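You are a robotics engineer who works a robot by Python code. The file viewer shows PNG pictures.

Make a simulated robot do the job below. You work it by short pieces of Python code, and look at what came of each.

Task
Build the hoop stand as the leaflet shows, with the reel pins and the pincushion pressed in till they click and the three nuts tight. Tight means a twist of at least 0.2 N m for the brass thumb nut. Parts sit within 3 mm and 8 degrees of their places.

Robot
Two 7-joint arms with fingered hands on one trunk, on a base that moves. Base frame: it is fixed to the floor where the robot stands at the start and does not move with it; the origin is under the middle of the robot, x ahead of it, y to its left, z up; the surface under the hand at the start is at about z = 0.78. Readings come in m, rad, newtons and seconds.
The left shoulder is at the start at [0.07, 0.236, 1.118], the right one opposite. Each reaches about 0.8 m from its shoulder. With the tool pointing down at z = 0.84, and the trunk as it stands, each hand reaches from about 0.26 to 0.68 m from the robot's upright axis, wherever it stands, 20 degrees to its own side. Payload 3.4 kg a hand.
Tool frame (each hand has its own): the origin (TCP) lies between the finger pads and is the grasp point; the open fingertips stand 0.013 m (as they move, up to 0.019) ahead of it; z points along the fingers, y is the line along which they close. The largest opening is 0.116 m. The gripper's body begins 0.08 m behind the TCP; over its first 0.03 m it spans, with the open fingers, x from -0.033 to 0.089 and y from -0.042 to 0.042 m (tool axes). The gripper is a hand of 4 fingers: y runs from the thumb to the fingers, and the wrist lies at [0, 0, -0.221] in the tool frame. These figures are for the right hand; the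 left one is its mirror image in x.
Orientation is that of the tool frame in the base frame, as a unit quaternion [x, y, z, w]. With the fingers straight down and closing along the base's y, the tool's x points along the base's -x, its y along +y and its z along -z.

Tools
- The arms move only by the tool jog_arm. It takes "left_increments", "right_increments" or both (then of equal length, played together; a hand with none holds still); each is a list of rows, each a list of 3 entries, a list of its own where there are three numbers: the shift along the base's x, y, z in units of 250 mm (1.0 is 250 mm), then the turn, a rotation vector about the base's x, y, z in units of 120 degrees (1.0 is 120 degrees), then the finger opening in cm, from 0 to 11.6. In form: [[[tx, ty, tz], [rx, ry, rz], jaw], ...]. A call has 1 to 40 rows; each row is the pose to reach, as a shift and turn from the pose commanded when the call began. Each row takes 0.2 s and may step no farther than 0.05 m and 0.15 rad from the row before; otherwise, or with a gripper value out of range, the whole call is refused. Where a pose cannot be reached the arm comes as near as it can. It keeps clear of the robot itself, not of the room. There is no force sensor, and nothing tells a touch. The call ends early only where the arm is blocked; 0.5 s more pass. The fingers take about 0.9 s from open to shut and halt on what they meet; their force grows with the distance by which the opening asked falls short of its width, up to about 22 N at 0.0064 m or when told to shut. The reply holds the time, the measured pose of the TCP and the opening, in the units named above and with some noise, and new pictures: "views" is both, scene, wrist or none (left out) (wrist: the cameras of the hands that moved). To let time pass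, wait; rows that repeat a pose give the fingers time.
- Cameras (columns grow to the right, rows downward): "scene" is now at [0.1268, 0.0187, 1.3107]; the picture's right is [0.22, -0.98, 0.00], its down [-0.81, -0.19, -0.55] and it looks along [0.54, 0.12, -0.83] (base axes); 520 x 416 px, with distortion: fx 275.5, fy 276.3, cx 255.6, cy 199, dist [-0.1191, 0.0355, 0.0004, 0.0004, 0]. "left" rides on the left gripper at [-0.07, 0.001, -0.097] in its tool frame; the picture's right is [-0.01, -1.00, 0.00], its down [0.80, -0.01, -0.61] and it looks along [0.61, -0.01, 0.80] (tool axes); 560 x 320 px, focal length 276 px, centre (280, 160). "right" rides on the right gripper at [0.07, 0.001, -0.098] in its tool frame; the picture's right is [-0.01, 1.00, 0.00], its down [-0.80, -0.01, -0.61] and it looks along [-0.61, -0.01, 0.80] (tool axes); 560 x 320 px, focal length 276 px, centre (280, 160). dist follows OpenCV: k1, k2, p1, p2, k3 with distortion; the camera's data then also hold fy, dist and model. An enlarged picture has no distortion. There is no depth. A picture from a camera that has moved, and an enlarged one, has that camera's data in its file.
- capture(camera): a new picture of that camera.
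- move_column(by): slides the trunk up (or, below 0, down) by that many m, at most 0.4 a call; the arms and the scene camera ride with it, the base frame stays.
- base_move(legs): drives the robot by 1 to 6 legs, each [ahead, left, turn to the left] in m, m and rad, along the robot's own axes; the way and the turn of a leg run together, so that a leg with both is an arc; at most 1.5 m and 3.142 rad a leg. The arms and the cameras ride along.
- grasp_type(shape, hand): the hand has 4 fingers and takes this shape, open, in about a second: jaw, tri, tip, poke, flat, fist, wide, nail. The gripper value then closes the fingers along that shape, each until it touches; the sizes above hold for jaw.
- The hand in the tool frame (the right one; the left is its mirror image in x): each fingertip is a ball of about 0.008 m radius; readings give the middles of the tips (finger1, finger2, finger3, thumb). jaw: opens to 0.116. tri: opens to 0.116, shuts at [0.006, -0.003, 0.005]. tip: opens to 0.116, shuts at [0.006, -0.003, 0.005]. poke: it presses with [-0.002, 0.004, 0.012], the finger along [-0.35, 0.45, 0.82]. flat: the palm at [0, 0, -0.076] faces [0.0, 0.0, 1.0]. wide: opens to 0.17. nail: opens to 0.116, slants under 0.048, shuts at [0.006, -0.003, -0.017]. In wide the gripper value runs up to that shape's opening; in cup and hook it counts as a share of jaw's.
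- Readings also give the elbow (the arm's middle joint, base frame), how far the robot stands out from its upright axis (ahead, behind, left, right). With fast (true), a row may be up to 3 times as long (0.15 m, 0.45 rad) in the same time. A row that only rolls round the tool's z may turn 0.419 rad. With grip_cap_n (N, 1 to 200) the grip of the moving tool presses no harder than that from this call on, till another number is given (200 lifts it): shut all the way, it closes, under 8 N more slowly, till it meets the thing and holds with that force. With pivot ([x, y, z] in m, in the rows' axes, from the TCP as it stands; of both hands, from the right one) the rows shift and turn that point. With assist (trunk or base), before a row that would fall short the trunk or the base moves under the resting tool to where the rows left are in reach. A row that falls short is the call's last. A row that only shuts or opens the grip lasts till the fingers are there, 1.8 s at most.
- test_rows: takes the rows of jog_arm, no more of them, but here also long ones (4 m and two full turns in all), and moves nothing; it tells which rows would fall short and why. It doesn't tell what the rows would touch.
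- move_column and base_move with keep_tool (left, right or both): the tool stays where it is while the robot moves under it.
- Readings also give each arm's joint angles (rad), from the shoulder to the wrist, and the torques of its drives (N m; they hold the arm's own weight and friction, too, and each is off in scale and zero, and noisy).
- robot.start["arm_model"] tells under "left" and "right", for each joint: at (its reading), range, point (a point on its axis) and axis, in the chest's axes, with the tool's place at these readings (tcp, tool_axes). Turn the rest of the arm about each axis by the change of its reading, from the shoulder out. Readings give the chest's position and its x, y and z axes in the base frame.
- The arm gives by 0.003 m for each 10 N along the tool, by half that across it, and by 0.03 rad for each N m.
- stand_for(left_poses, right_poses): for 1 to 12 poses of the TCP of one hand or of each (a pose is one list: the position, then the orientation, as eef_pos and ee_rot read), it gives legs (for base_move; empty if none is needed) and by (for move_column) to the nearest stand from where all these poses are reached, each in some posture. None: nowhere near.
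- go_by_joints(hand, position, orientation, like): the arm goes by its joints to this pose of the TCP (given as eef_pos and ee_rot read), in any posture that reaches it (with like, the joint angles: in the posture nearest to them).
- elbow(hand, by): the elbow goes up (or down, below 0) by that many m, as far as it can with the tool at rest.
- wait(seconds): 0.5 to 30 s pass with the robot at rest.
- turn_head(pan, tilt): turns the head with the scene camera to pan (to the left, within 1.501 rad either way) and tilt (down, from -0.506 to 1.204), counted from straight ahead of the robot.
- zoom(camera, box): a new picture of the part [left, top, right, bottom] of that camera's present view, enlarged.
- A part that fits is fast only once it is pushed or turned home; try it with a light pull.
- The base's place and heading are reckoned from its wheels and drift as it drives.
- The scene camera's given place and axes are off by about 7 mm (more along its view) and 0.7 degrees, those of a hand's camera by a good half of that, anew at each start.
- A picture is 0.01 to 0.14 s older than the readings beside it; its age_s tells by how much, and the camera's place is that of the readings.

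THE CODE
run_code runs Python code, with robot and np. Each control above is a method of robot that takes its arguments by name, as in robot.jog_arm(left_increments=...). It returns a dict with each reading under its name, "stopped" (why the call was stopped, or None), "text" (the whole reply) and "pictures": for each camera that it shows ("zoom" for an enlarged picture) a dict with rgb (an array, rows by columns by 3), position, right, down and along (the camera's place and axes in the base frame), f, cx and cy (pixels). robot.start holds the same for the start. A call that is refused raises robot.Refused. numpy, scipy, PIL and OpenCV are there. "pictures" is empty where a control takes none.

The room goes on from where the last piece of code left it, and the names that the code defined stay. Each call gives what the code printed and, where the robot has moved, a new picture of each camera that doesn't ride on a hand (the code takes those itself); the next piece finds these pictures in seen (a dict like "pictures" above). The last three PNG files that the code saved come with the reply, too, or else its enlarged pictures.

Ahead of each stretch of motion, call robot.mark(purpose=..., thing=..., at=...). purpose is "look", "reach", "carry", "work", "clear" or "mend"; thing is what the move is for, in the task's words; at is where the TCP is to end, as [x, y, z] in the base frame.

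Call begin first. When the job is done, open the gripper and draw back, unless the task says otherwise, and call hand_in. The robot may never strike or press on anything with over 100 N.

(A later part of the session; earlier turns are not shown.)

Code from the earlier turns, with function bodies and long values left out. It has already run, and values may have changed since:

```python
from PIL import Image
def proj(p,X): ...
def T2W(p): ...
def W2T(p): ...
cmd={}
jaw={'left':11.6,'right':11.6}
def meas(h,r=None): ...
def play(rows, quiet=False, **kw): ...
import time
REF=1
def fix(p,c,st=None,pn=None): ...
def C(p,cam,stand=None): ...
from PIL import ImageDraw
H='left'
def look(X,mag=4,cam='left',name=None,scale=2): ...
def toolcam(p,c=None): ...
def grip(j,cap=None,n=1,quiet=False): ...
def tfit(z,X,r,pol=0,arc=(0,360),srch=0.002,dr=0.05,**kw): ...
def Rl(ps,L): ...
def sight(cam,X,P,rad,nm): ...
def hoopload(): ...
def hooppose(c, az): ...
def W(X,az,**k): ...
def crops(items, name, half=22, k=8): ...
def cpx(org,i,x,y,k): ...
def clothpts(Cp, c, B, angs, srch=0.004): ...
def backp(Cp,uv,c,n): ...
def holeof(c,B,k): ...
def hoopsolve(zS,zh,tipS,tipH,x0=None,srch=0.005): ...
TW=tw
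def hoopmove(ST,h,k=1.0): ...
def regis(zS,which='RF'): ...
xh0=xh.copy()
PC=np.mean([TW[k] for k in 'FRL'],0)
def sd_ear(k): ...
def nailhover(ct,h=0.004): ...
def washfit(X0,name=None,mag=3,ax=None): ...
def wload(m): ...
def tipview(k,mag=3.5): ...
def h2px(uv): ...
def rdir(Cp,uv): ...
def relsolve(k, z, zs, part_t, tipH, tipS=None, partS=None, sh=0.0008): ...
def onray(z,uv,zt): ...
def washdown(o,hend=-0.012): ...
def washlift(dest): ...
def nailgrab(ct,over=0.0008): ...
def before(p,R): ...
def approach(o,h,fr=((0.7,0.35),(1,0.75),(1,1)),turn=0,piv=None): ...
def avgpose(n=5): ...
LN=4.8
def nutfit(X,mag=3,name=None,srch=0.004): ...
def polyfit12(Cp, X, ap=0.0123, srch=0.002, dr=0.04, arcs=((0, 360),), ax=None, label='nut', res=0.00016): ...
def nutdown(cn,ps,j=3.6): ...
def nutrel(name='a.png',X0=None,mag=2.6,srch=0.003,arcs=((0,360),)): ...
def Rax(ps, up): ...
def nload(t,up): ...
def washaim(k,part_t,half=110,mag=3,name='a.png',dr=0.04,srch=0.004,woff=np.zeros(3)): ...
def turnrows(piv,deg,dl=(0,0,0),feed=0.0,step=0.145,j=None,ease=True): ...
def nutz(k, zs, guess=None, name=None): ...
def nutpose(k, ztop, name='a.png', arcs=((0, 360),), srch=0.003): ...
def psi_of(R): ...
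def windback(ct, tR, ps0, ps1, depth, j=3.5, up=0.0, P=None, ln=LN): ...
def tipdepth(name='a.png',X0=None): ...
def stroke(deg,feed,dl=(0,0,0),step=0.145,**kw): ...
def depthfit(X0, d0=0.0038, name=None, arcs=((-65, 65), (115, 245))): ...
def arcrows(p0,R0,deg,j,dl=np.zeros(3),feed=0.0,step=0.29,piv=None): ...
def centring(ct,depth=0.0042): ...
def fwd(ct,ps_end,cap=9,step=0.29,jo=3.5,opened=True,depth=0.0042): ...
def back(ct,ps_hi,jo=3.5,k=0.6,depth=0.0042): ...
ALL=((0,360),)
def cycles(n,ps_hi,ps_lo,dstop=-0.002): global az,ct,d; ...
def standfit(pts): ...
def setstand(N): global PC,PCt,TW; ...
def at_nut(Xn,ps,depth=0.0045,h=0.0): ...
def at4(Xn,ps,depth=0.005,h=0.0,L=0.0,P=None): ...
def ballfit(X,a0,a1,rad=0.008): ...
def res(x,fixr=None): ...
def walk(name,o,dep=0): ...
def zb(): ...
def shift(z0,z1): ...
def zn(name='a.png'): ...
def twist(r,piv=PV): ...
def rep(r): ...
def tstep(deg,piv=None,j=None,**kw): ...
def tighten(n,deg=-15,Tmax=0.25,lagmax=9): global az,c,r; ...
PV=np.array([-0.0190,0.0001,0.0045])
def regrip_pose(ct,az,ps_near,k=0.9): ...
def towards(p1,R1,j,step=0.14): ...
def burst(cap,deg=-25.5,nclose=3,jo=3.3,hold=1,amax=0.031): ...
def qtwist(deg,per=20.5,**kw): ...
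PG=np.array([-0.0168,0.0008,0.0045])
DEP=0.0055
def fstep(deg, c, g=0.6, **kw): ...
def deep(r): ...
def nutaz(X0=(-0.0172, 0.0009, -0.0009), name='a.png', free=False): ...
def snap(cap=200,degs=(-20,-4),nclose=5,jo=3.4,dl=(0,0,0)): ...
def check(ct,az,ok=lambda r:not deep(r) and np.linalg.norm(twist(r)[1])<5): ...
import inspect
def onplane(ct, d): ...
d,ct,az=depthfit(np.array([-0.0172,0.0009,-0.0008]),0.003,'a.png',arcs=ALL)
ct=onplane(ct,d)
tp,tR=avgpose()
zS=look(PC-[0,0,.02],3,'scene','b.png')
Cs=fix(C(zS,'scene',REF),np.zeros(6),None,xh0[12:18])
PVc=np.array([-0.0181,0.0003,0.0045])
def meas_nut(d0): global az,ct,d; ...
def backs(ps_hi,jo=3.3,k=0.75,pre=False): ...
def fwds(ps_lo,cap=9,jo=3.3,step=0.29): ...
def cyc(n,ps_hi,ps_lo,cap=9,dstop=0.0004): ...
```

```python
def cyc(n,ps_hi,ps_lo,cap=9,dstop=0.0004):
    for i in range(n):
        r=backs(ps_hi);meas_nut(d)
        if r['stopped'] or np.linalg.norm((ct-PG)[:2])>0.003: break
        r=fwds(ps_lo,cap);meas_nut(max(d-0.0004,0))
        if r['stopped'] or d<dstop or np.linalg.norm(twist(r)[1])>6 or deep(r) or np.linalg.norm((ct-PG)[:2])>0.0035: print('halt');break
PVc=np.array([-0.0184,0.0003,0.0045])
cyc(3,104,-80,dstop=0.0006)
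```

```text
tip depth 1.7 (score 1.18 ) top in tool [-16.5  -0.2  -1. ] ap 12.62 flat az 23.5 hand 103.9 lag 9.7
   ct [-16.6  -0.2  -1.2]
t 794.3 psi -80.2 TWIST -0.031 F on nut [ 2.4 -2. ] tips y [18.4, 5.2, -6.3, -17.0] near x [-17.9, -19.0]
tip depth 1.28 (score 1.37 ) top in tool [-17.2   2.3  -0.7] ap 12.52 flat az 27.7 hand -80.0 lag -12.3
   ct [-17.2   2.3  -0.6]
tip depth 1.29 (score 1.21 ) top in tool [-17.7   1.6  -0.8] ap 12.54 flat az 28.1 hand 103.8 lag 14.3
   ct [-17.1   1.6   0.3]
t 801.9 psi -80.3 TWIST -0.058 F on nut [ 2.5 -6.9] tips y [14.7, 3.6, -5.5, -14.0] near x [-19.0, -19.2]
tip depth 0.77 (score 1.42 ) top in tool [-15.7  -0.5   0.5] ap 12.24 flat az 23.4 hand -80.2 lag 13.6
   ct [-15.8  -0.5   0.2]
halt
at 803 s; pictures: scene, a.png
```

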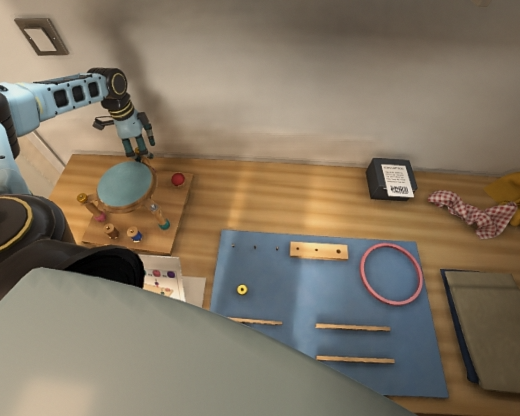

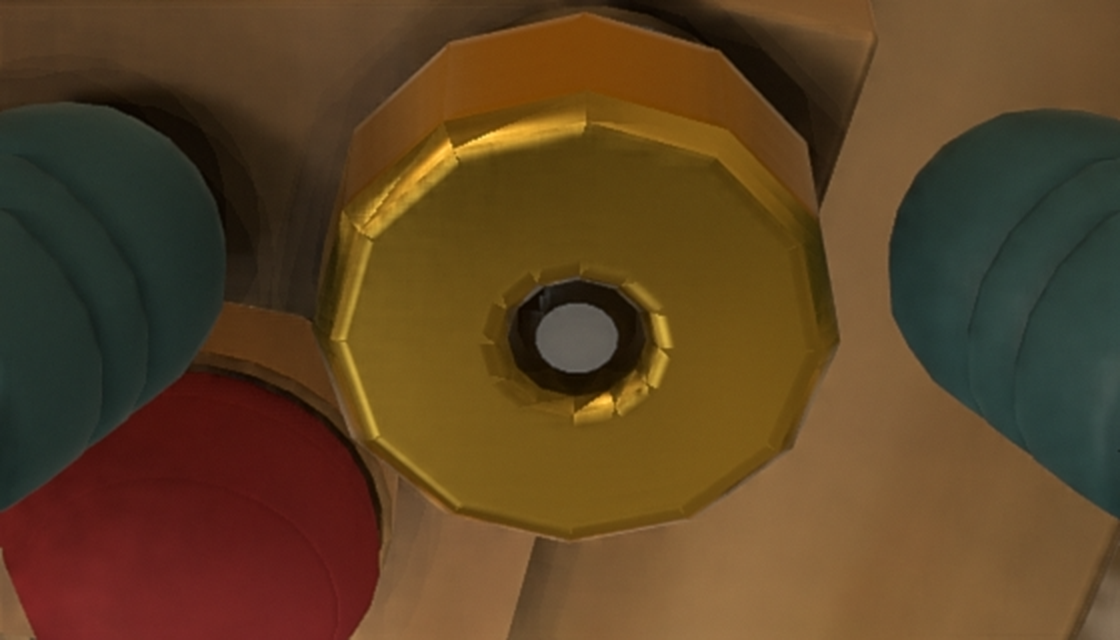

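```python
zS=look(PC-[0,0,.02],3,'scene','b.png');Cs=fix(C(zS,'scene',REF),np.zeros(6),None,xh0[12:18])
for k in 'FRL': print(k,np.round(np.array(proj(Cs,TW[k]))*2+0.5,1))
r=backs(az+30*np.floor((106-az)/30));meas_nut(d)
```

```text
F [619.1 217.2]
R [697.5 521.2]
L [276.6 476.9]
tip depth 0.76 (score 1.38 ) top in tool [-14.3   0.2   0.5] ap 12.27 flat az 24.2 hand 83.5 lag 0.7
   ct [-15.1   0.2  -1. ]
at 806 s; pictures: scene, b.png, a.png
```

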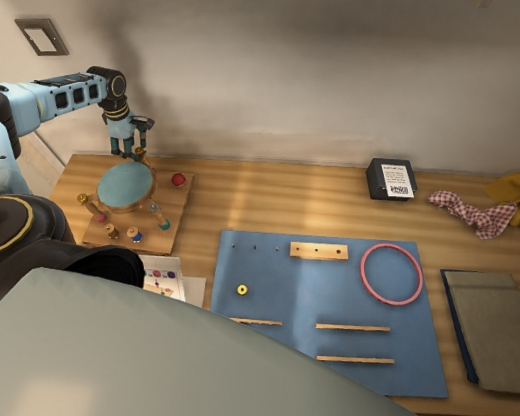

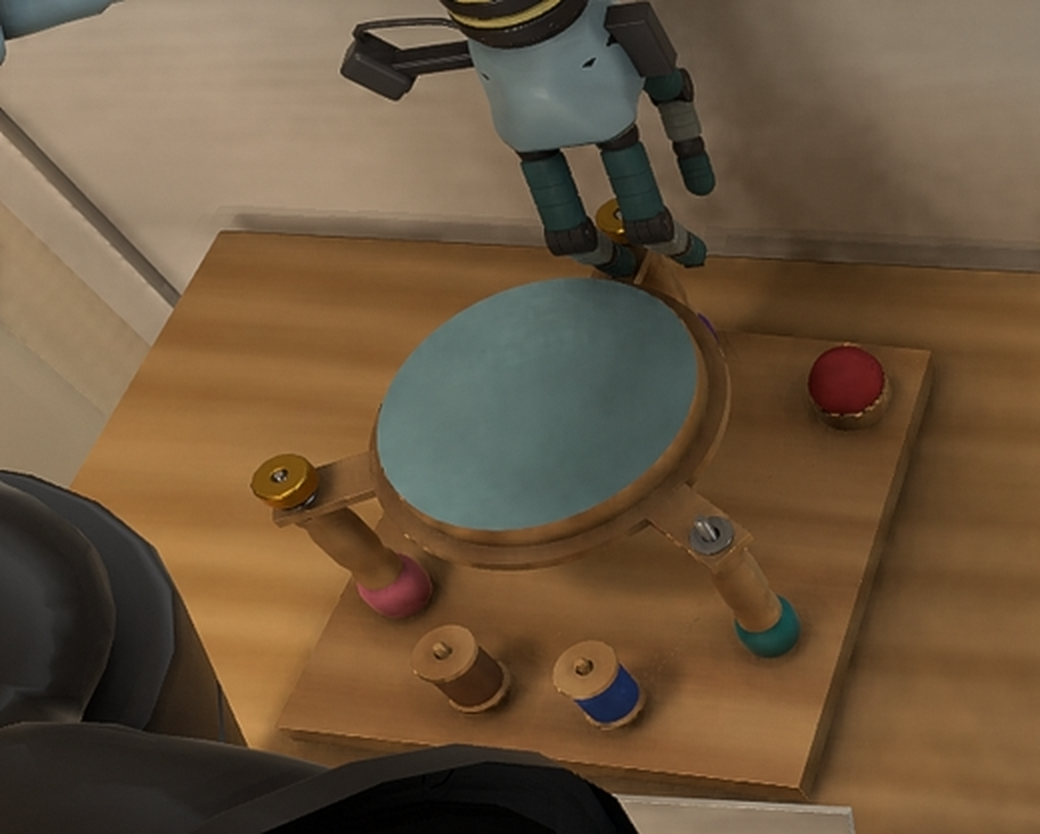

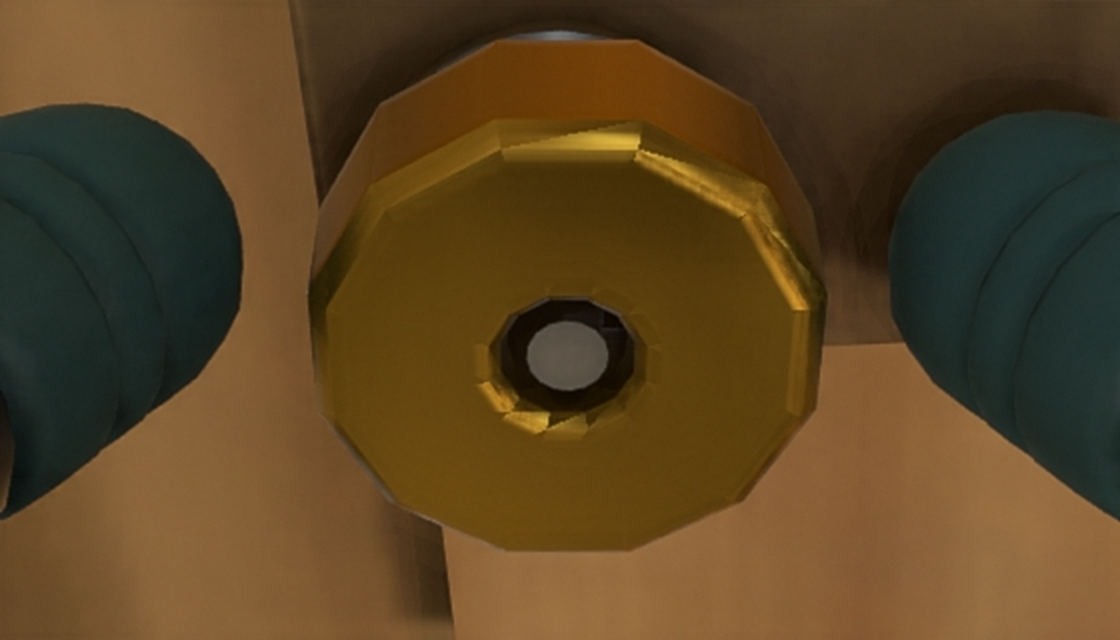

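```python
r=fwds(-80,cap=6);meas_nut(0.0004)
if not deep(r) and np.linalg.norm(twist(r)[1])<6:
    r=backs(az+30*np.floor((106-az)/30));meas_nut(d)
```

```text
t 809.6 psi -80.2 TWIST 0.022 F on nut [-0.9  0. ] tips y [15.1, 3.3, -7.3, -15.7] near x [-18.9, -18.7]
tip depth 0.33 (score 1.4 ) top in tool [-15.2  -1.2   0.6] ap 12.23 flat az 8.0 hand -80.1 lag -1.9
   ct [-16.6  -1.1  -1.9]
at 812 s; pictures: scene, a.png
```

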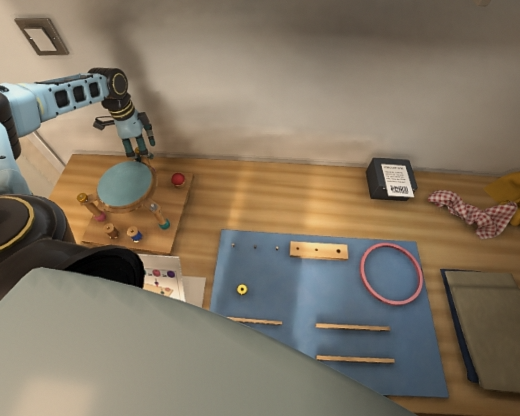

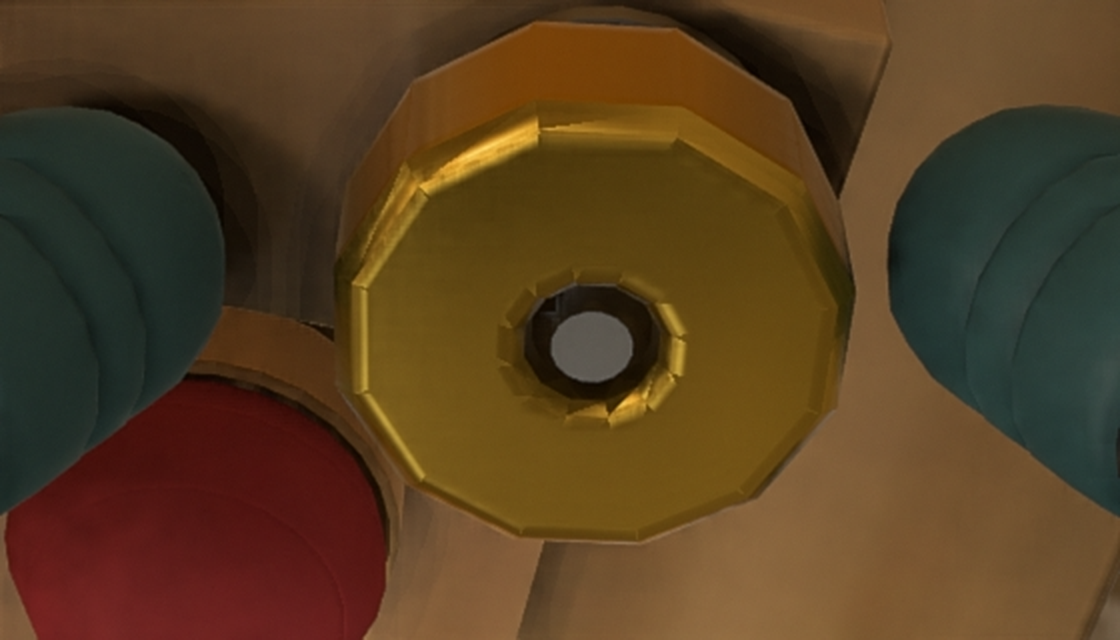

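```python
r=backs(az+30*np.floor((106-az)/30));meas_nut(d)
def seek(first,step=-22,ps_min=-82,cap=6,jo=3.3):
    p0,R0=cmd[H];dl=centring(ct,DEP);rows=[]
    if np.linalg.norm(dl[:2])>0.0010: p0=p0+dl*0.8;rows.append((p0,R0,3.1))
    rows+=[(p0,R0,0)]+arcrows(p0,R0,first,0,feed=abs(first)/360*0.00075,piv=PVc)
    robot.mark(purpose='work',thing='brass thumb nut',at=[float(x) for x in rows[-1][0]])
    r=play({H:rows},fast=True,grip_cap_n=cap,quiet=True);rep(r)
    while twist(r)[0]>-0.11 and np.linalg.norm(twist(r)[1])<4 and (psi_of(cmd[H][1])+step-ps_min)%360<300:
        r=tstep(step,piv=PVc)
    grip(jo,quiet=True);return r
r=seek(-110);meas_nut(0.0)
```

```text
tip depth 0.48 (score 1.31 ) top in tool [-17.1   1.1  -1.1] ap 12.64 flat az 7.7 hand 97.8 lag -0.1
   ct [-17.1   1.1  -1.2]
t 819.4 psi -12.1 TWIST -0.01 F on nut [0.7 0.4] tips y [16.4, 4.9, -3.8, -14.0] near x [-18.7, -19.0]
t 820.5 psi -34.2 TWIST -0.001 F on nut [ 1.7 -1.2] tips y [16.4, 4.9, -4.7, -13.1] near x [-18.6, -18.5]
t 821.7 psi -56.4 TWIST -0.004 F on nut [ 0.6 -0.4] tips y [16.4, 4.9, -4.7, -13.9] near x [-18.6, -19.6]
t 823.6 psi -78.2 TWIST 0.009 F on nut [-0.  -0.2] tips y [15.6, 4.9, -3.6, -13.9] near x [-18.4, -19.6]
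tip depth -0.16 (score 1.39 ) top in tool [-13.7   0.7   1.1] ap 12.12 flat az 9.7 hand -78.0 lag -2.3
   ct [-15.3   0.7  -1.7]
at 825 s; pictures: scene, a.png
```

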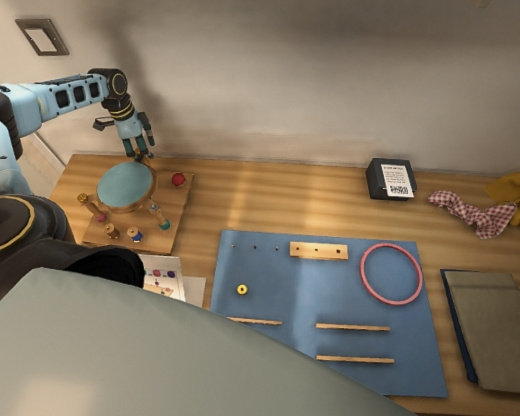

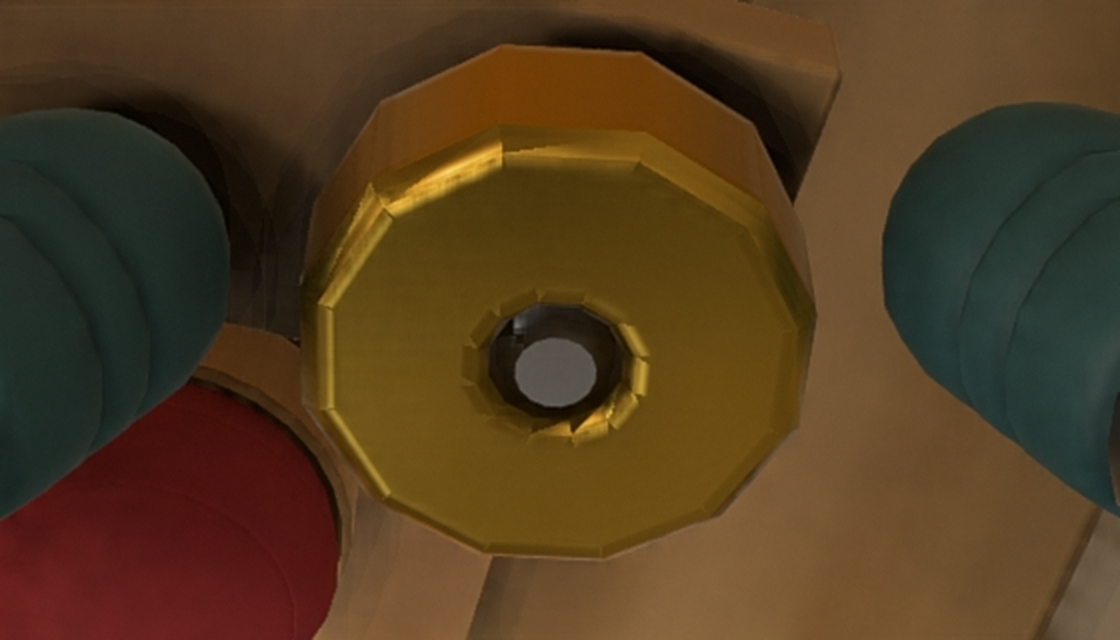

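```python
r=backs(az+30*np.floor((106-az)/30));meas_nut(d)
def seek(first,step=-17,ps_min=-82,cap=6,jo=3.3,Tm=0.075):
    p0,R0=cmd[H];dl=centring(ct,DEP);rows=[]
    if np.linalg.norm(dl[:2])>0.0010: p0=p0+dl*0.8;rows.append((p0,R0,3.1))
    robot.mark(purpose='work',thing='brass thumb nut',at=[float(x) for x in p0])
    r=play({H:rows+[(p0,R0,0)]},grip_cap_n=cap,quiet=True);rep(r);r=tstep(first,piv=PVc)
    while abs(twist(r)[0])<Tm and np.linalg.norm(twist(r)[1])<4 and (psi_of(cmd[H][1])+step-ps_min)%360<300:
        r=tstep(step,piv=PVc)
    grip(jo,quiet=True);return r
r=seek(-25);meas_nut(0.0)
```

```text
tip depth -0.02 (score 1.32 ) top in tool [-17.2  -1.4  -1. ] ap 12.6 flat az 10.0 hand 99.7 lag 0.3
   ct [-17.6  -1.4  -1.7]
t 828.8 psi 99.5 TWIST -0.044 F on nut [ 1.3 -0.2] tips y [15.2, 9.0, -10.8, -16.3] near x [-19.7, -18.8]
t 830.0 psi 74.5 TWIST -0.038 F on nut [ 0.1 -1.3] tips y [15.2, 5.9, -6.9, -14.5] near x [-19.0, -19.3]
t 831.0 psi 57.4 TWIST -0.001 F on nut [ 0.5 -0.2] tips y [15.7, 5.9, -6.9, -13.8] near x [-19.7, -19.6]
t 832.0 psi 40.6 TWIST -0.046 F on nut [ 1.1 -0.8] tips y [15.7, 5.9, -6.9, -15.3] near x [-19.7, -18.8]
t 833.0 psi 23.6 TWIST -0.091 F on nut [-0.3 -2.4] tips y [15.7, 5.9, -6.9, -15.3] near x [-19.7, -18.8]
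tip depth -0.16 (score 1.5 ) top in tool [-17.3   1.2  -0.8] ap 12.55 flat az 25.2 hand 23.5 lag 1.7
   ct [-17.3   1.2  -0.8]
at 835 s; pictures: scene, a.png
```

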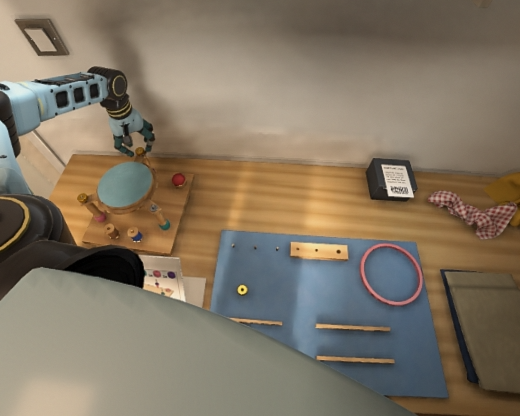

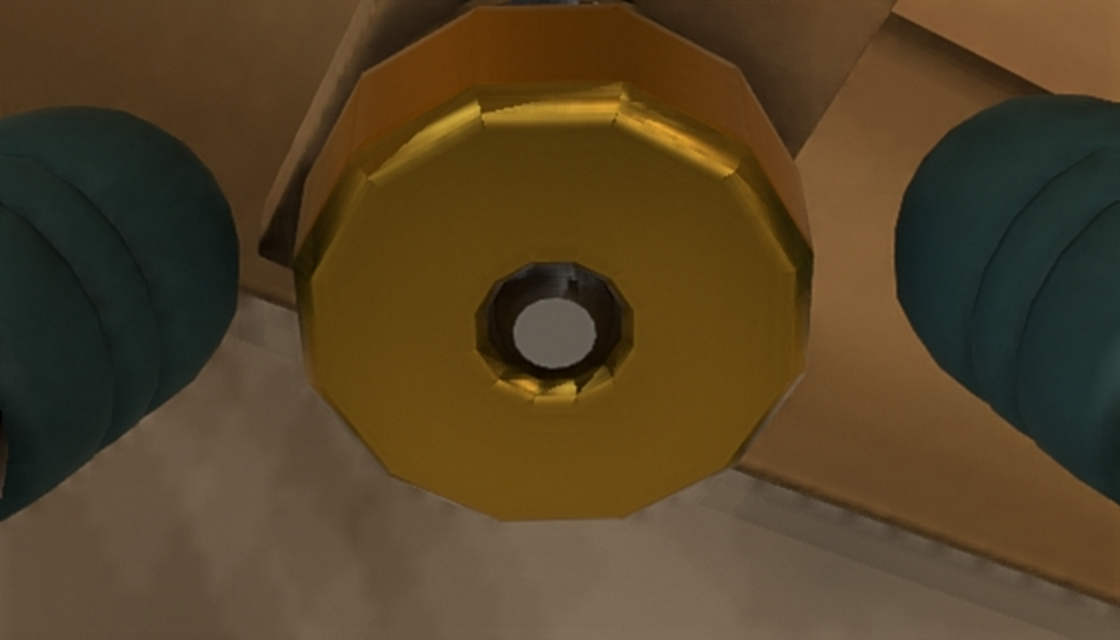

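```python
def topose(ps_near,k=0.8,j=3.3):
    p0,R0=cmd[H];ps=az+15+30*np.round((ps_near-az-15)/30);X=p0+R0.apply(PVc)+centring(ct,DEP)*k
    R=Rl(ps,LN);rows=towards(X-R.apply(PVc),R,j)
    robot.mark(purpose='work',thing='brass thumb nut',at=[float(x) for x in rows[-1][0]])
    r=play({H:rows},quiet=True);time.sleep(0.3);return r
az0=az
r=topose(40);meas_nut(0.0)
T=check(ct,az);meas_nut(0.0);print('advance',(az0-az+8)%30-8)
```

```text
tip depth -0.15 (score 1.55 ) top in tool [-16.6   1.   -0.5] ap 12.48 flat az 24.8 hand 40.1 lag 14.8
   ct [-16.4   1.   -0.2]
t 838.2 psi 40.0 TWIST -0.032 F on nut [-0.3  0.3] tips y [18.9, 6.5, -6.3, -19.7] near x [-19.0, -17.8]
t 839.1 psi 25.6 TWIST -0.128 F on nut [0.  0.2] tips y [16.1, 3.5, -4.3, -15.6] near x [-19.3, -18.9]
t 840.4 psi 25.4 TWIST -0.0 F on nut [0.3 0.1] tips y [24.8, 25.7, -24.8, -25.5] near x [-19.4, -19.4]
tip depth -0.89 (score 1.51 ) top in tool [-17.    1.   -0.9] ap 12.59 flat az 25.0 hand 25.4 lag -0.4
   ct [-16.7   1.   -0.5]
advance 0.18702191110891064
at 840 s; pictures: scene, a.png
```

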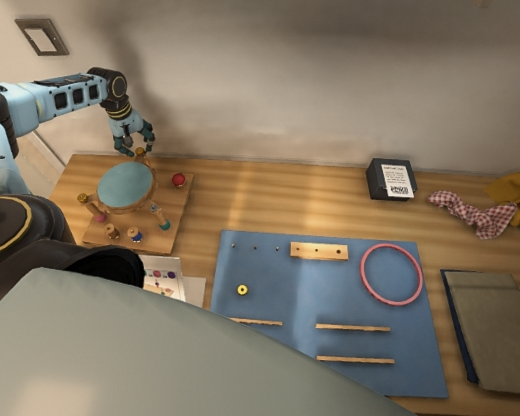

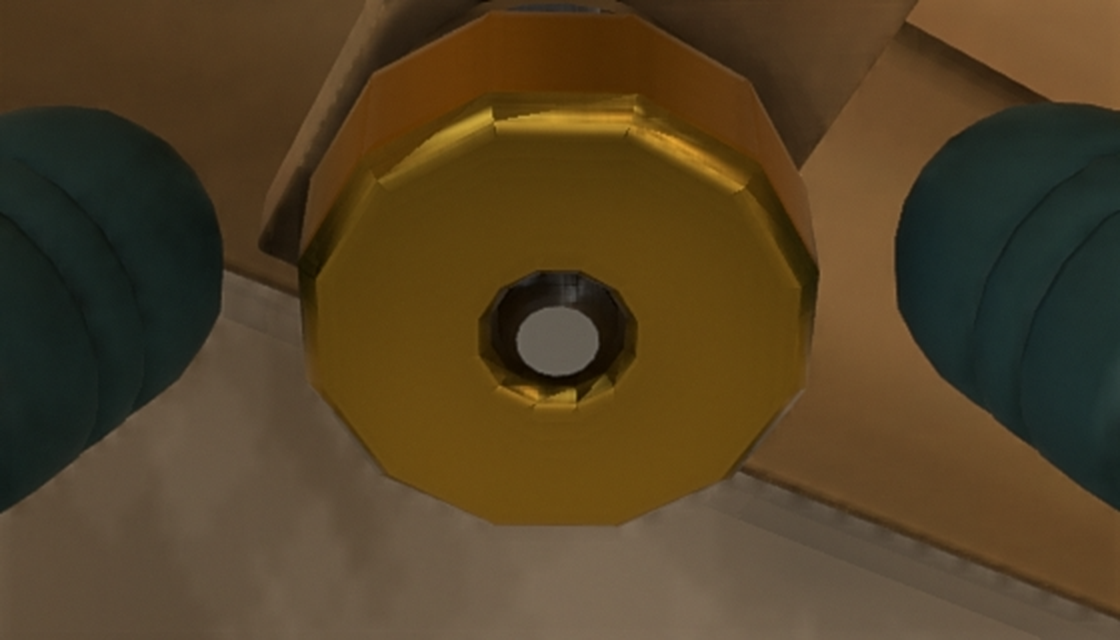

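```python
az0=az
r=snap();time.sleep(0.4);meas_nut(0.0);print('advance',(az0-az+8)%30-8)
```

```text
t 842.5 psi 25.4 TWIST -0.036 F on nut [0.8 0. ] tips y [18.0, 5.5, -5.2, -16.7] near x [-19.3, -18.7]
t 843.7 psi -0.2 TWIST -0.019 F on nut [0.1 0. ] tips y [25.5, 16.9, -15.6, -25.9] near x [-19.2, -18.1]
tip depth -0.24 (score 1.48 ) top in tool [-14.    1.1   1.1] ap 12.13 flat az 13.6 hand -0.4 lag 14.0
   ct [-15.4   1.   -1.4]
advance 11.465205017888568
at 844 s; pictures: scene, a.png
```

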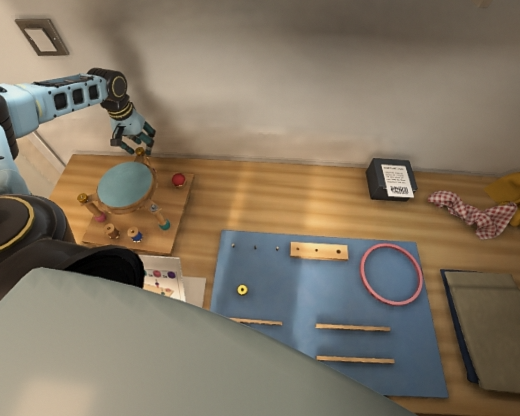

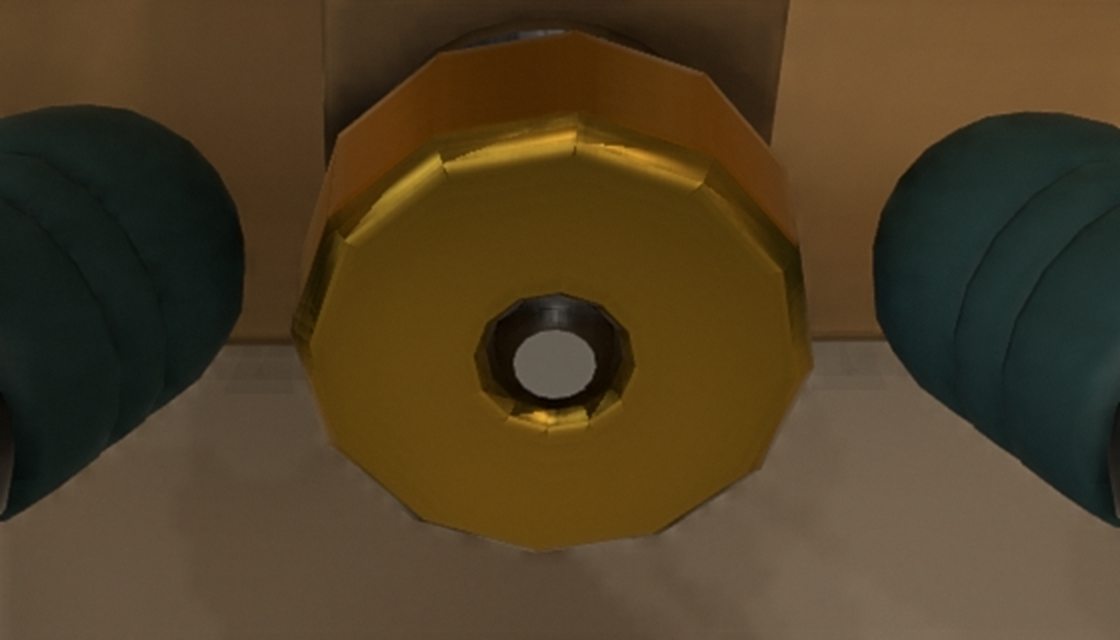

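```python
az0=az
T=check(ct,az);time.sleep(0.2);meas_nut(0.0);print('T',T,'advance',(az0-az+8)%30-8)
```

```text
t 845.8 psi -0.2 TWIST -0.094 F on nut [ 0.  -0.7] tips y [18.9, 4.9, -6.1, -17.3] near x [-18.8, -18.6]
t 846.8 psi -16.1 TWIST -0.085 F on nut [-0.2 -1.2] tips y [18.9, 6.5, -6.1, -17.1] near x [-18.8, -19.5]
t 847.8 psi -16.1 TWIST 0.016 F on nut [ 0.1 -1.3] tips y [18.0, 4.8, -5.3, -17.3] near x [-18.7, -19.2]
t 848.4 psi -19.8 TWIST -0.098 F on nut [-1.3 -1.6] tips y [18.0, 4.0, -5.1, -17.3] near x [-18.7, -19.2]
t 849.1 psi -24.0 TWIST -0.151 F on nut [-0.9 -1.3] tips y [18.0, 4.0, -5.1, -17.3] near x [-18.7, -19.2]
t 849.8 psi -26.8 TWIST -0.178 F on nut [-0.8 -1.7] tips y [18.0, 4.0, -5.1, -17.3] near x [-18.7, -19.2]
t 851.1 psi -27.0 TWIST -0.031 F on nut [ 0.1 -0.1] tips y [25.1, 24.5, -24.2, -25.1] near x [-18.4, -19.1]
tip depth -0.25 (score 1.49 ) top in tool [-15.1   0.4   0.9] ap 12.16 flat az 14.5 hand -26.9 lag 11.4
   ct [-16.9   0.4  -2.4]
T -0.178 advance -0.9341056639489409
at 851 s; pictures: scene, a.png
```

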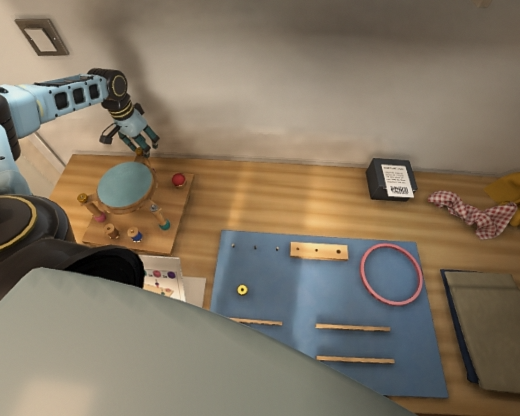

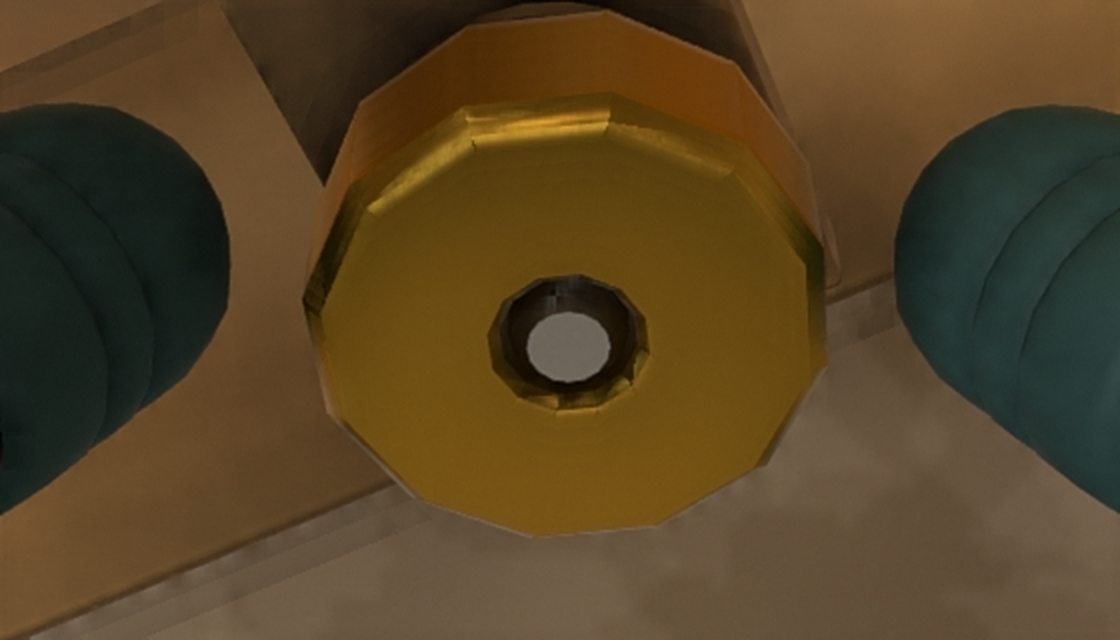

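```python
from scipy.ndimage import gaussian_filter,map_coordinates
from scipy.optimize import minimize
def azfit(dd=-0.0002,X0=(-0.017,0.0008,-0.001),name='a.png',z=None,pose=None):
    if z is None:
        z=robot.zoom(camera='left',box=[200,62,360,154])['pictures']['zoom'];pose=avgpose(3)
    tp,tR=pose;Ct=toolcam(z);up=tR.inv().apply([0,0,1.]);c0=Ct['position'];X0=np.array(X0,float)
    pl=lambda c:c0+(c-c0)*((0.9187+dd-(tp+tR.apply(c0))[2])/(tR.apply(c-c0)[2]))
    e1=tR.inv().apply(T2W(np.array([1.,0,0]))*[1,1,0]);e2=np.cross(up,e1);ps=psi_of(tR)
    f=np.sqrt(z['rgb'].astype(float)+4);gx=gaussian_filter(f,(1.2,1.2,0),order=(0,1,0));gy=gaussian_filter(f,(1.2,1.2,0),order=(1,0,0))
    def pj(P):
        v=P-c0;w=v@Ct['along'];return Ct['cx']+Ct['f']*(v@Ct['right'])/w,Ct['cy']+Ct['f']*(v@Ct['down'])/w
    E=[(0.01255,0.0013,0,360,1),(0.0113,0,0,360,0.6),(0.01255,0.0129,180-55,180+55,1),(0.0033,0.0009,0,360,0.8)]
    def edges(c,ph):
        out=[]
        for ap,dz,a0,a1,w in E:
            a=np.radians(ps+np.arange(a0,a1,3.));nn=np.round((a-ph)/(np.pi/6))*np.pi/6+ph;rr=ap/np.cos(a-nn)
            P=c-up*dz+rr[:,None]*(np.cos(a)[:,None]*e1+np.sin(a)[:,None]*e2);t=-np.sin(nn)[:,None]*e1+np.cos(nn)[:,None]*e2
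            u,v=pj(P);u2,v2=pj(P+t*1e-4);n=np.stack([v2-v,u-u2]);n/=np.linalg.norm(n,axis=0);out.append((u,v,n,w))
        return out
    def sc(x):
        c=pl(X0)+x[0]*1e-3*e1+x[1]*1e-3*e2+x[3]*1e-3*(pl(X0)-c0)/np.linalg.norm(pl(X0)-c0);s=0
        for u,v,n,w in edges(c,np.radians(x[2])):
            g=np.stack([map_coordinates(gx[...,k],[v,u],order=1)*n[0]+map_coordinates(gy[...,k],[v,u],order=1)*n[1] for k in range(3)],-1);s+=w*np.sqrt(np.linalg.norm(g,axis=-1)).mean()
        return s-0.01*x[3]**2
    b,rb,sb=tfit(z,pl(X0)-up*0.0009,0.0033,0,srch=0.0035,dr=0.04,ax=-up,label='bore',res=0.0001);X0=b+up*0.0009
    best=max(([0,0,p_,0] for p_ in np.arange(0,30,2.)),key=sc)
    o=minimize(lambda x:-sc(x),best,method='Nelder-Mead',options=dict(initial_simplex=np.array(best)+np.vstack([np.zeros(4),np.diag([.2,.2,1.5,.5])]),xatol=0.01,fatol=1e-4));x=o.x
    c=pl(X0)+x[0]*1e-3*e1+x[1]*1e-3*e2+x[3]*1e-3*(pl(X0)-c0)/np.linalg.norm(pl(X0)-c0)
    if name:
        im=Image.fromarray(z['rgb']).resize((z['rgb'].shape[1]*2,z['rgb'].shape[0]*2),Image.BICUBIC);dr_=ImageDraw.Draw(im)
        for u,v,n,w in edges(c,np.radians(x[2])):
            for a_,b_ in zip(u[::2],v[::2]): dr_.rectangle([a_*2,b_*2,a_*2+1,b_*2+1],fill='lime')
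        im.save(name)
    a=x[2]%30;c=pl(c);print('nut top in tool',(c*1000).round(1),'flat az',round(a,1),'hand',round(ps,1),'lag',round((a-ps+15)%30-15,1),'score',round(-o.fun,2),'range off',round(x[3],1));return c,a
ct,az=azfit()
```

```text
nut top in tool [-17.4   0.5  -2.4] flat az 9.8 hand -26.9 lag 6.7 score 2.37 range off 0.5
at 851 s; pictures: a.png
```

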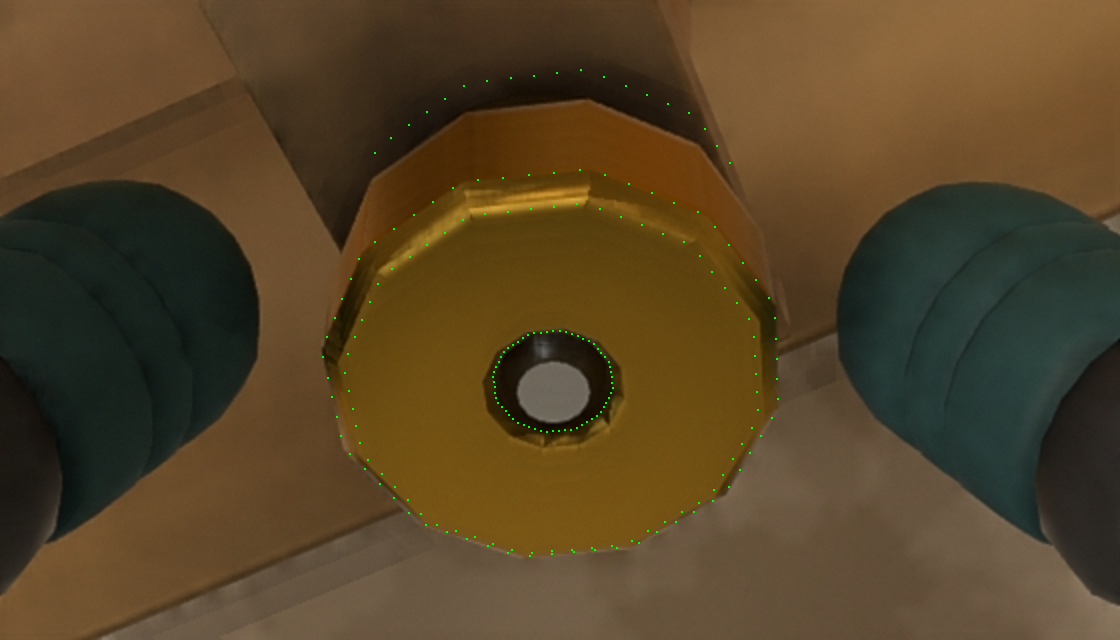

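```python
src=inspect.getsource(azfit).replace('0.0129,180','0.0093,180');exec(src)
ct,az=azfit(name=None)
def check2(steps=(-4,-4,-3,-2.5),Tstop=0.30,ok=lambda r:not deep(r) and np.linalg.norm(twist(r)[1])<5):
    p0,R0=cmd[H];e=R0.apply(ct-[-0.0170,0.0009,-0.0007]);p1=p0+e*[0.7,0.7,0.9];Ts=[0]
    robot.mark(purpose='work',thing='brass thumb nut',at=[float(x) for x in p1])
    r=play({H:[(p1,R0,jaw[H])]*(1 if np.linalg.norm(e)>0.0007 else 0)+[(p1,R0,0)]*5},grip_cap_n=9,quiet=True);rep(r);lag=(az-psi_of(R0)+3)%30-3
    if ok(r):
        r=tstep(-(29.5-lag),piv=PVc) if lag>3 else r
        if ok(r):
            r=play({H:[(cmd[H][0],cmd[H][1],0)]*2},grip_cap_n=200,quiet=True);rep(r)
            for dg in steps:
                if not ok(r) or abs(twist(r)[0])>Tstop: break
                r=tstep(dg,piv=PVc);Ts.append(twist(r)[0])
    r=grip(3.3,cap=9,quiet=True);rep(r);return min(Ts)
az0=az;T=check2();time.sleep(0.2);ct,az=azfit();print('T',T,'advance',(az0-az+8)%30-8)
```

```text
nut top in tool [-17.5   0.5  -2.4] flat az 10.0 hand -26.9 lag 6.9 score 3.11 range off 0.4
t 853.2 psi -27.0 TWIST -0.005 F on nut [ 0.6 -0. ] tips y [18.4, 6.6, -3.9, -18.5] near x [-19.4, -18.6]
t 854.3 psi -49.6 TWIST -0.066 F on nut [ 2.2 -3.8] tips y [17.0, 5.9, -3.0, -16.3] near x [-19.3, -18.9]
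t 854.9 psi -49.6 TWIST -0.051 F on nut [ 3.4 -4.7] tips y [14.8, 4.3, -1.7, -13.6] near x [-19.0, -19.1]
t 856.3 psi -49.5 TWIST -0.012 F on nut [0.5 0. ] tips y [24.7, 23.4, -24.2, -23.8] near x [-19.7, -18.4]
nut top in tool [-17.2   0.4   0.3] flat az 8.3 hand -49.7 lag -2.0 score 3.05 range off -1.5
T 0 advance 1.6647603840596759
at 856 s; pictures: scene, a.png
```

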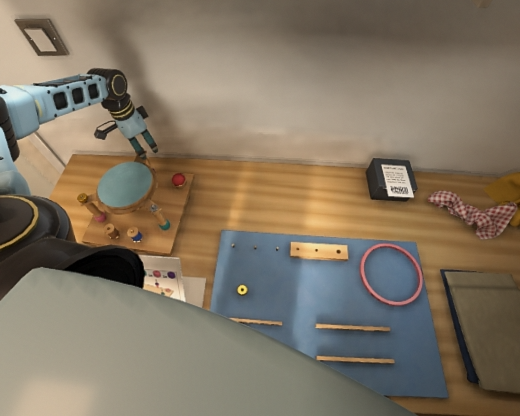

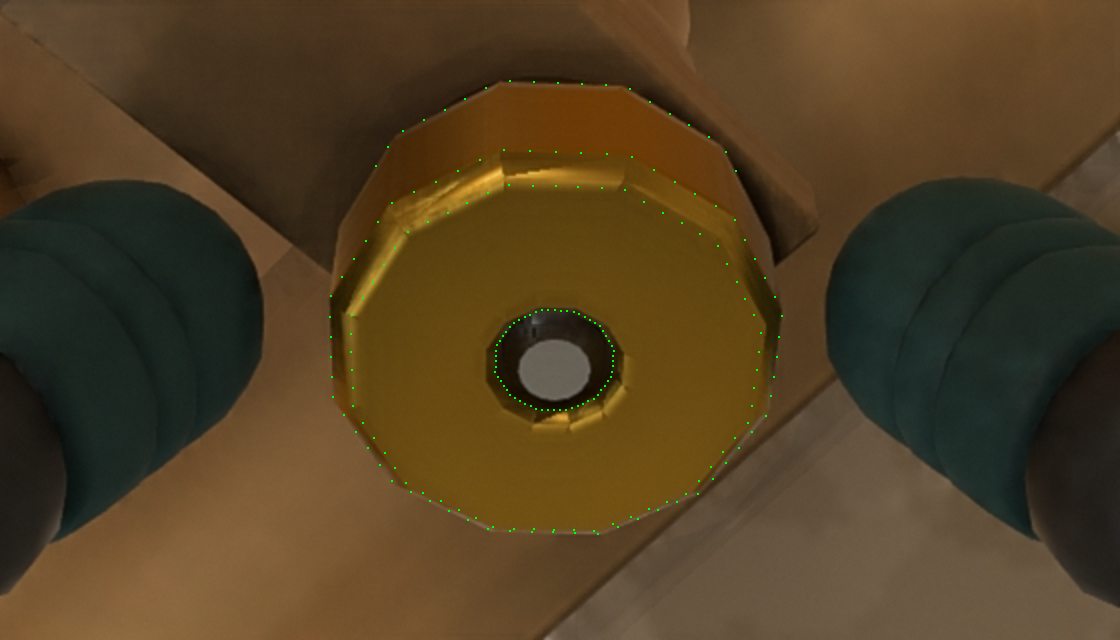

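```python
def check3(zt=-0.0021,steps=(-5,-4,-3,-2.5,-2),Tstop=0.30,ok=lambda r:not deep(r) and np.linalg.norm(twist(r)[1])<5):
    p0,R0=cmd[H];e=R0.apply(ct-[-0.0172,0.0008,zt]);p1=p0+e*[0.7,0.7,0.8];Ts=[0]
    robot.mark(purpose='work',thing='brass thumb nut',at=[float(x) for x in p1])
    r=play({H:[(p1,R0,jaw[H])]*(1 if np.linalg.norm(e)>0.0007 else 0)+[(p1,R0,0)]*5},grip_cap_n=200,quiet=True);rep(r)
    for dg in steps:
        if not ok(r) or abs(twist(r)[0])>Tstop: break
        r=tstep(dg,piv=PVc);Ts.append(twist(r)[0])
    r=grip(3.3,cap=9,quiet=True);rep(r);return min(Ts)
az0=az;T=check3(steps=(-7,-4,-3,-2.5));time.sleep(0.2);ct,az=azfit();print('T',T,'advance',(az0-az+8)%30-8)
```

```text
t 858.4 psi -49.6 TWIST 0.054 F on nut [-2.1 -1.2] tips y [14.8, 2.7, -5.5, -12.2] near x [-19.2, -17.0]
t 859.5 psi -49.5 TWIST -0.026 F on nut [ 0.5 -0.3] tips y [25.4, 23.9, -23.9, -25.3] near x [-19.4, -19.2]
nut top in tool [-16.6   1.1  -2.6] flat az 18.1 hand -49.6 lag 7.7 score 3.17 range off -0.7
T 0 advance 20.225390418271033
at 860 s; pictures: scene, a.png
```

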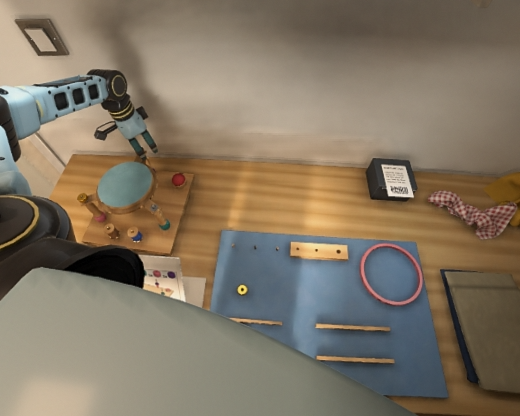

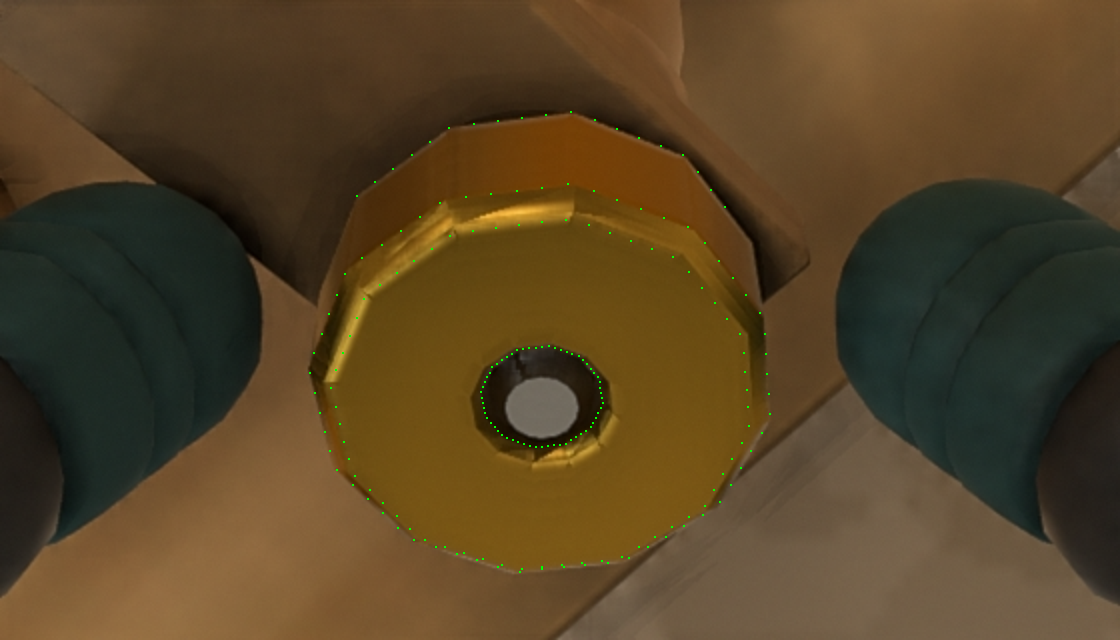

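```python
def rep(r):
    ft=np.array(r['left_fingertips']);T,F,_=twist(r);print('t',r['time_s'],'psi',round(psi_of(meas(H,r)[1]),1),'TWIST',T,'F on nut',F,'near tips',(ft[[0,3]]*1000).round(1).tolist())
    return T
def check2(zt=-0.0021,steps=(-4,-4,-3,-3,-3,-3),Tstop=0.30,ok=lambda r:not deep(r) and np.linalg.norm(twist(r)[1])<5):
    p0,R0=cmd[H];e=R0.apply(ct-[-0.0170,0.0009,zt]);p1=p0+e*[0.7,0.7,0.8];Ts=[0];mv=np.linalg.norm(e)>0.0009
    if not mv: p1=p0
    robot.mark(purpose='work',thing='brass thumb nut',at=[float(x) for x in p1])
    r=play({H:[(p1,R0,jaw[H])]*int(mv)+[(p1,R0,0)]*5},grip_cap_n=9,quiet=True);rep(r);lag=(az-psi_of(R0)+3)%30-3
    if ok(r):
        r=tstep(-(29.5-lag),piv=PVc) if lag>3 else r
        if ok(r):
            r=play({H:[(cmd[H][0],cmd[H][1],0)]*1},grip_cap_n=200,quiet=True);rep(r)
            for dg in steps:
                if not ok(r) or abs(twist(r)[0])>Tstop or (len(Ts)>3 and Ts[-1]>min(Ts)+0.06): break
                r=tstep(dg,piv=PVc);Ts.append(twist(r)[0])
    r=grip(3.3,cap=9,quiet=True);rep(r);return min(Ts)
az0=az;T=check2();time.sleep(0.2);ct,az=azfit();print('T',T,'advance',(az0-az+8)%30-8)
```

```text
t 861.6 psi -49.7 TWIST 0.007 F on nut [-2.3 -3. ] near tips [[-18.4, 16.4, 3.1], [-17.4, -12.8, 5.7]]
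t 862.8 psi -49.6 TWIST -0.04 F on nut [ 0.3 -0.3] near tips [[-20.1, 25.7, 5.2], [-18.1, -24.6, 5.0]]
nut top in tool [-16.6   1.1  -2.6] flat az 19.2 hand -49.6 lag 8.8 score 3.17 range off -0.7
T 0 advance -1.1120743615575535
at 863 s; pictures: scene, a.png
```

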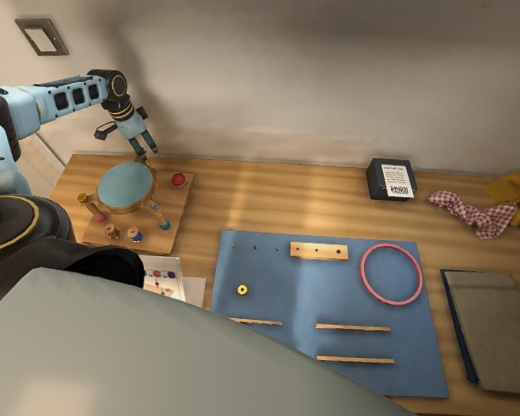

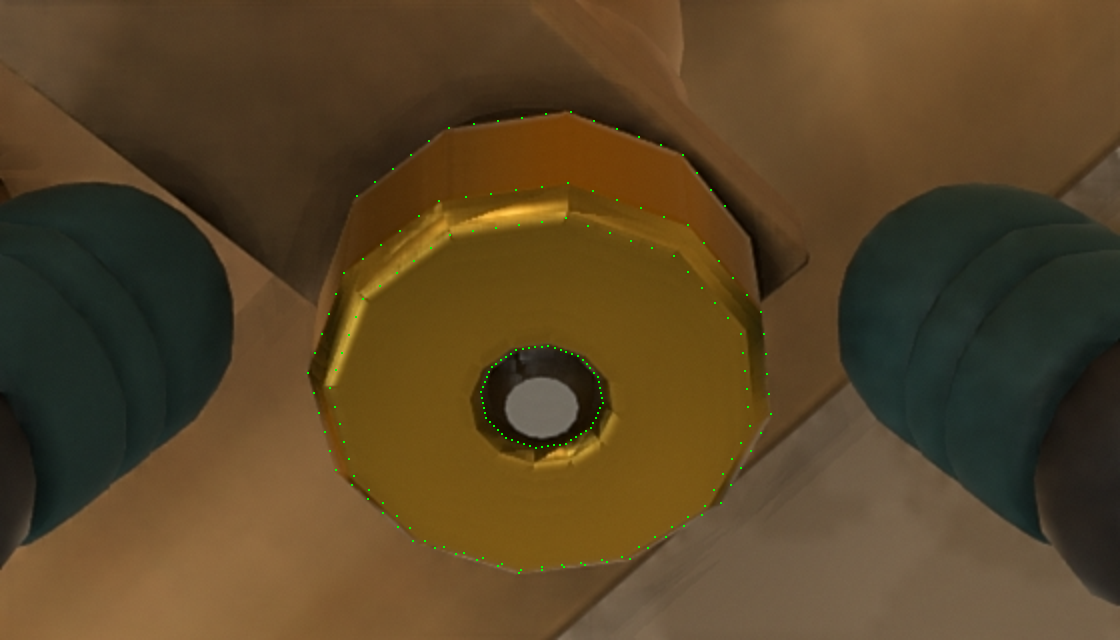

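```python
def goto(ps,zt=-0.0015,k=0.75,j=3.3):
    p0,R0=cmd[H];dl=R0.apply(ct-[-0.0170,0.0008,zt])*k;deg=(ps-psi_of(R0)+180)%360-180
    rows=arcrows(p0,R0,deg,j,dl,piv=PVc,step=0.29 if abs(deg)>40 else 0.14)
    robot.mark(purpose='work',thing='brass thumb nut',at=[float(x) for x in rows[-1][0]])
    r=play({H:rows},fast=True,quiet=True);time.sleep(0.4);return r
r=goto(79.2+1);ct,az=azfit()
```

```text
nut top in tool [-13.3  -0.1   2.2] flat az 19.1 hand 80.2 lag -1.1 score 3.02 range off -3.3
at 865 s; pictures: scene, a.png
```

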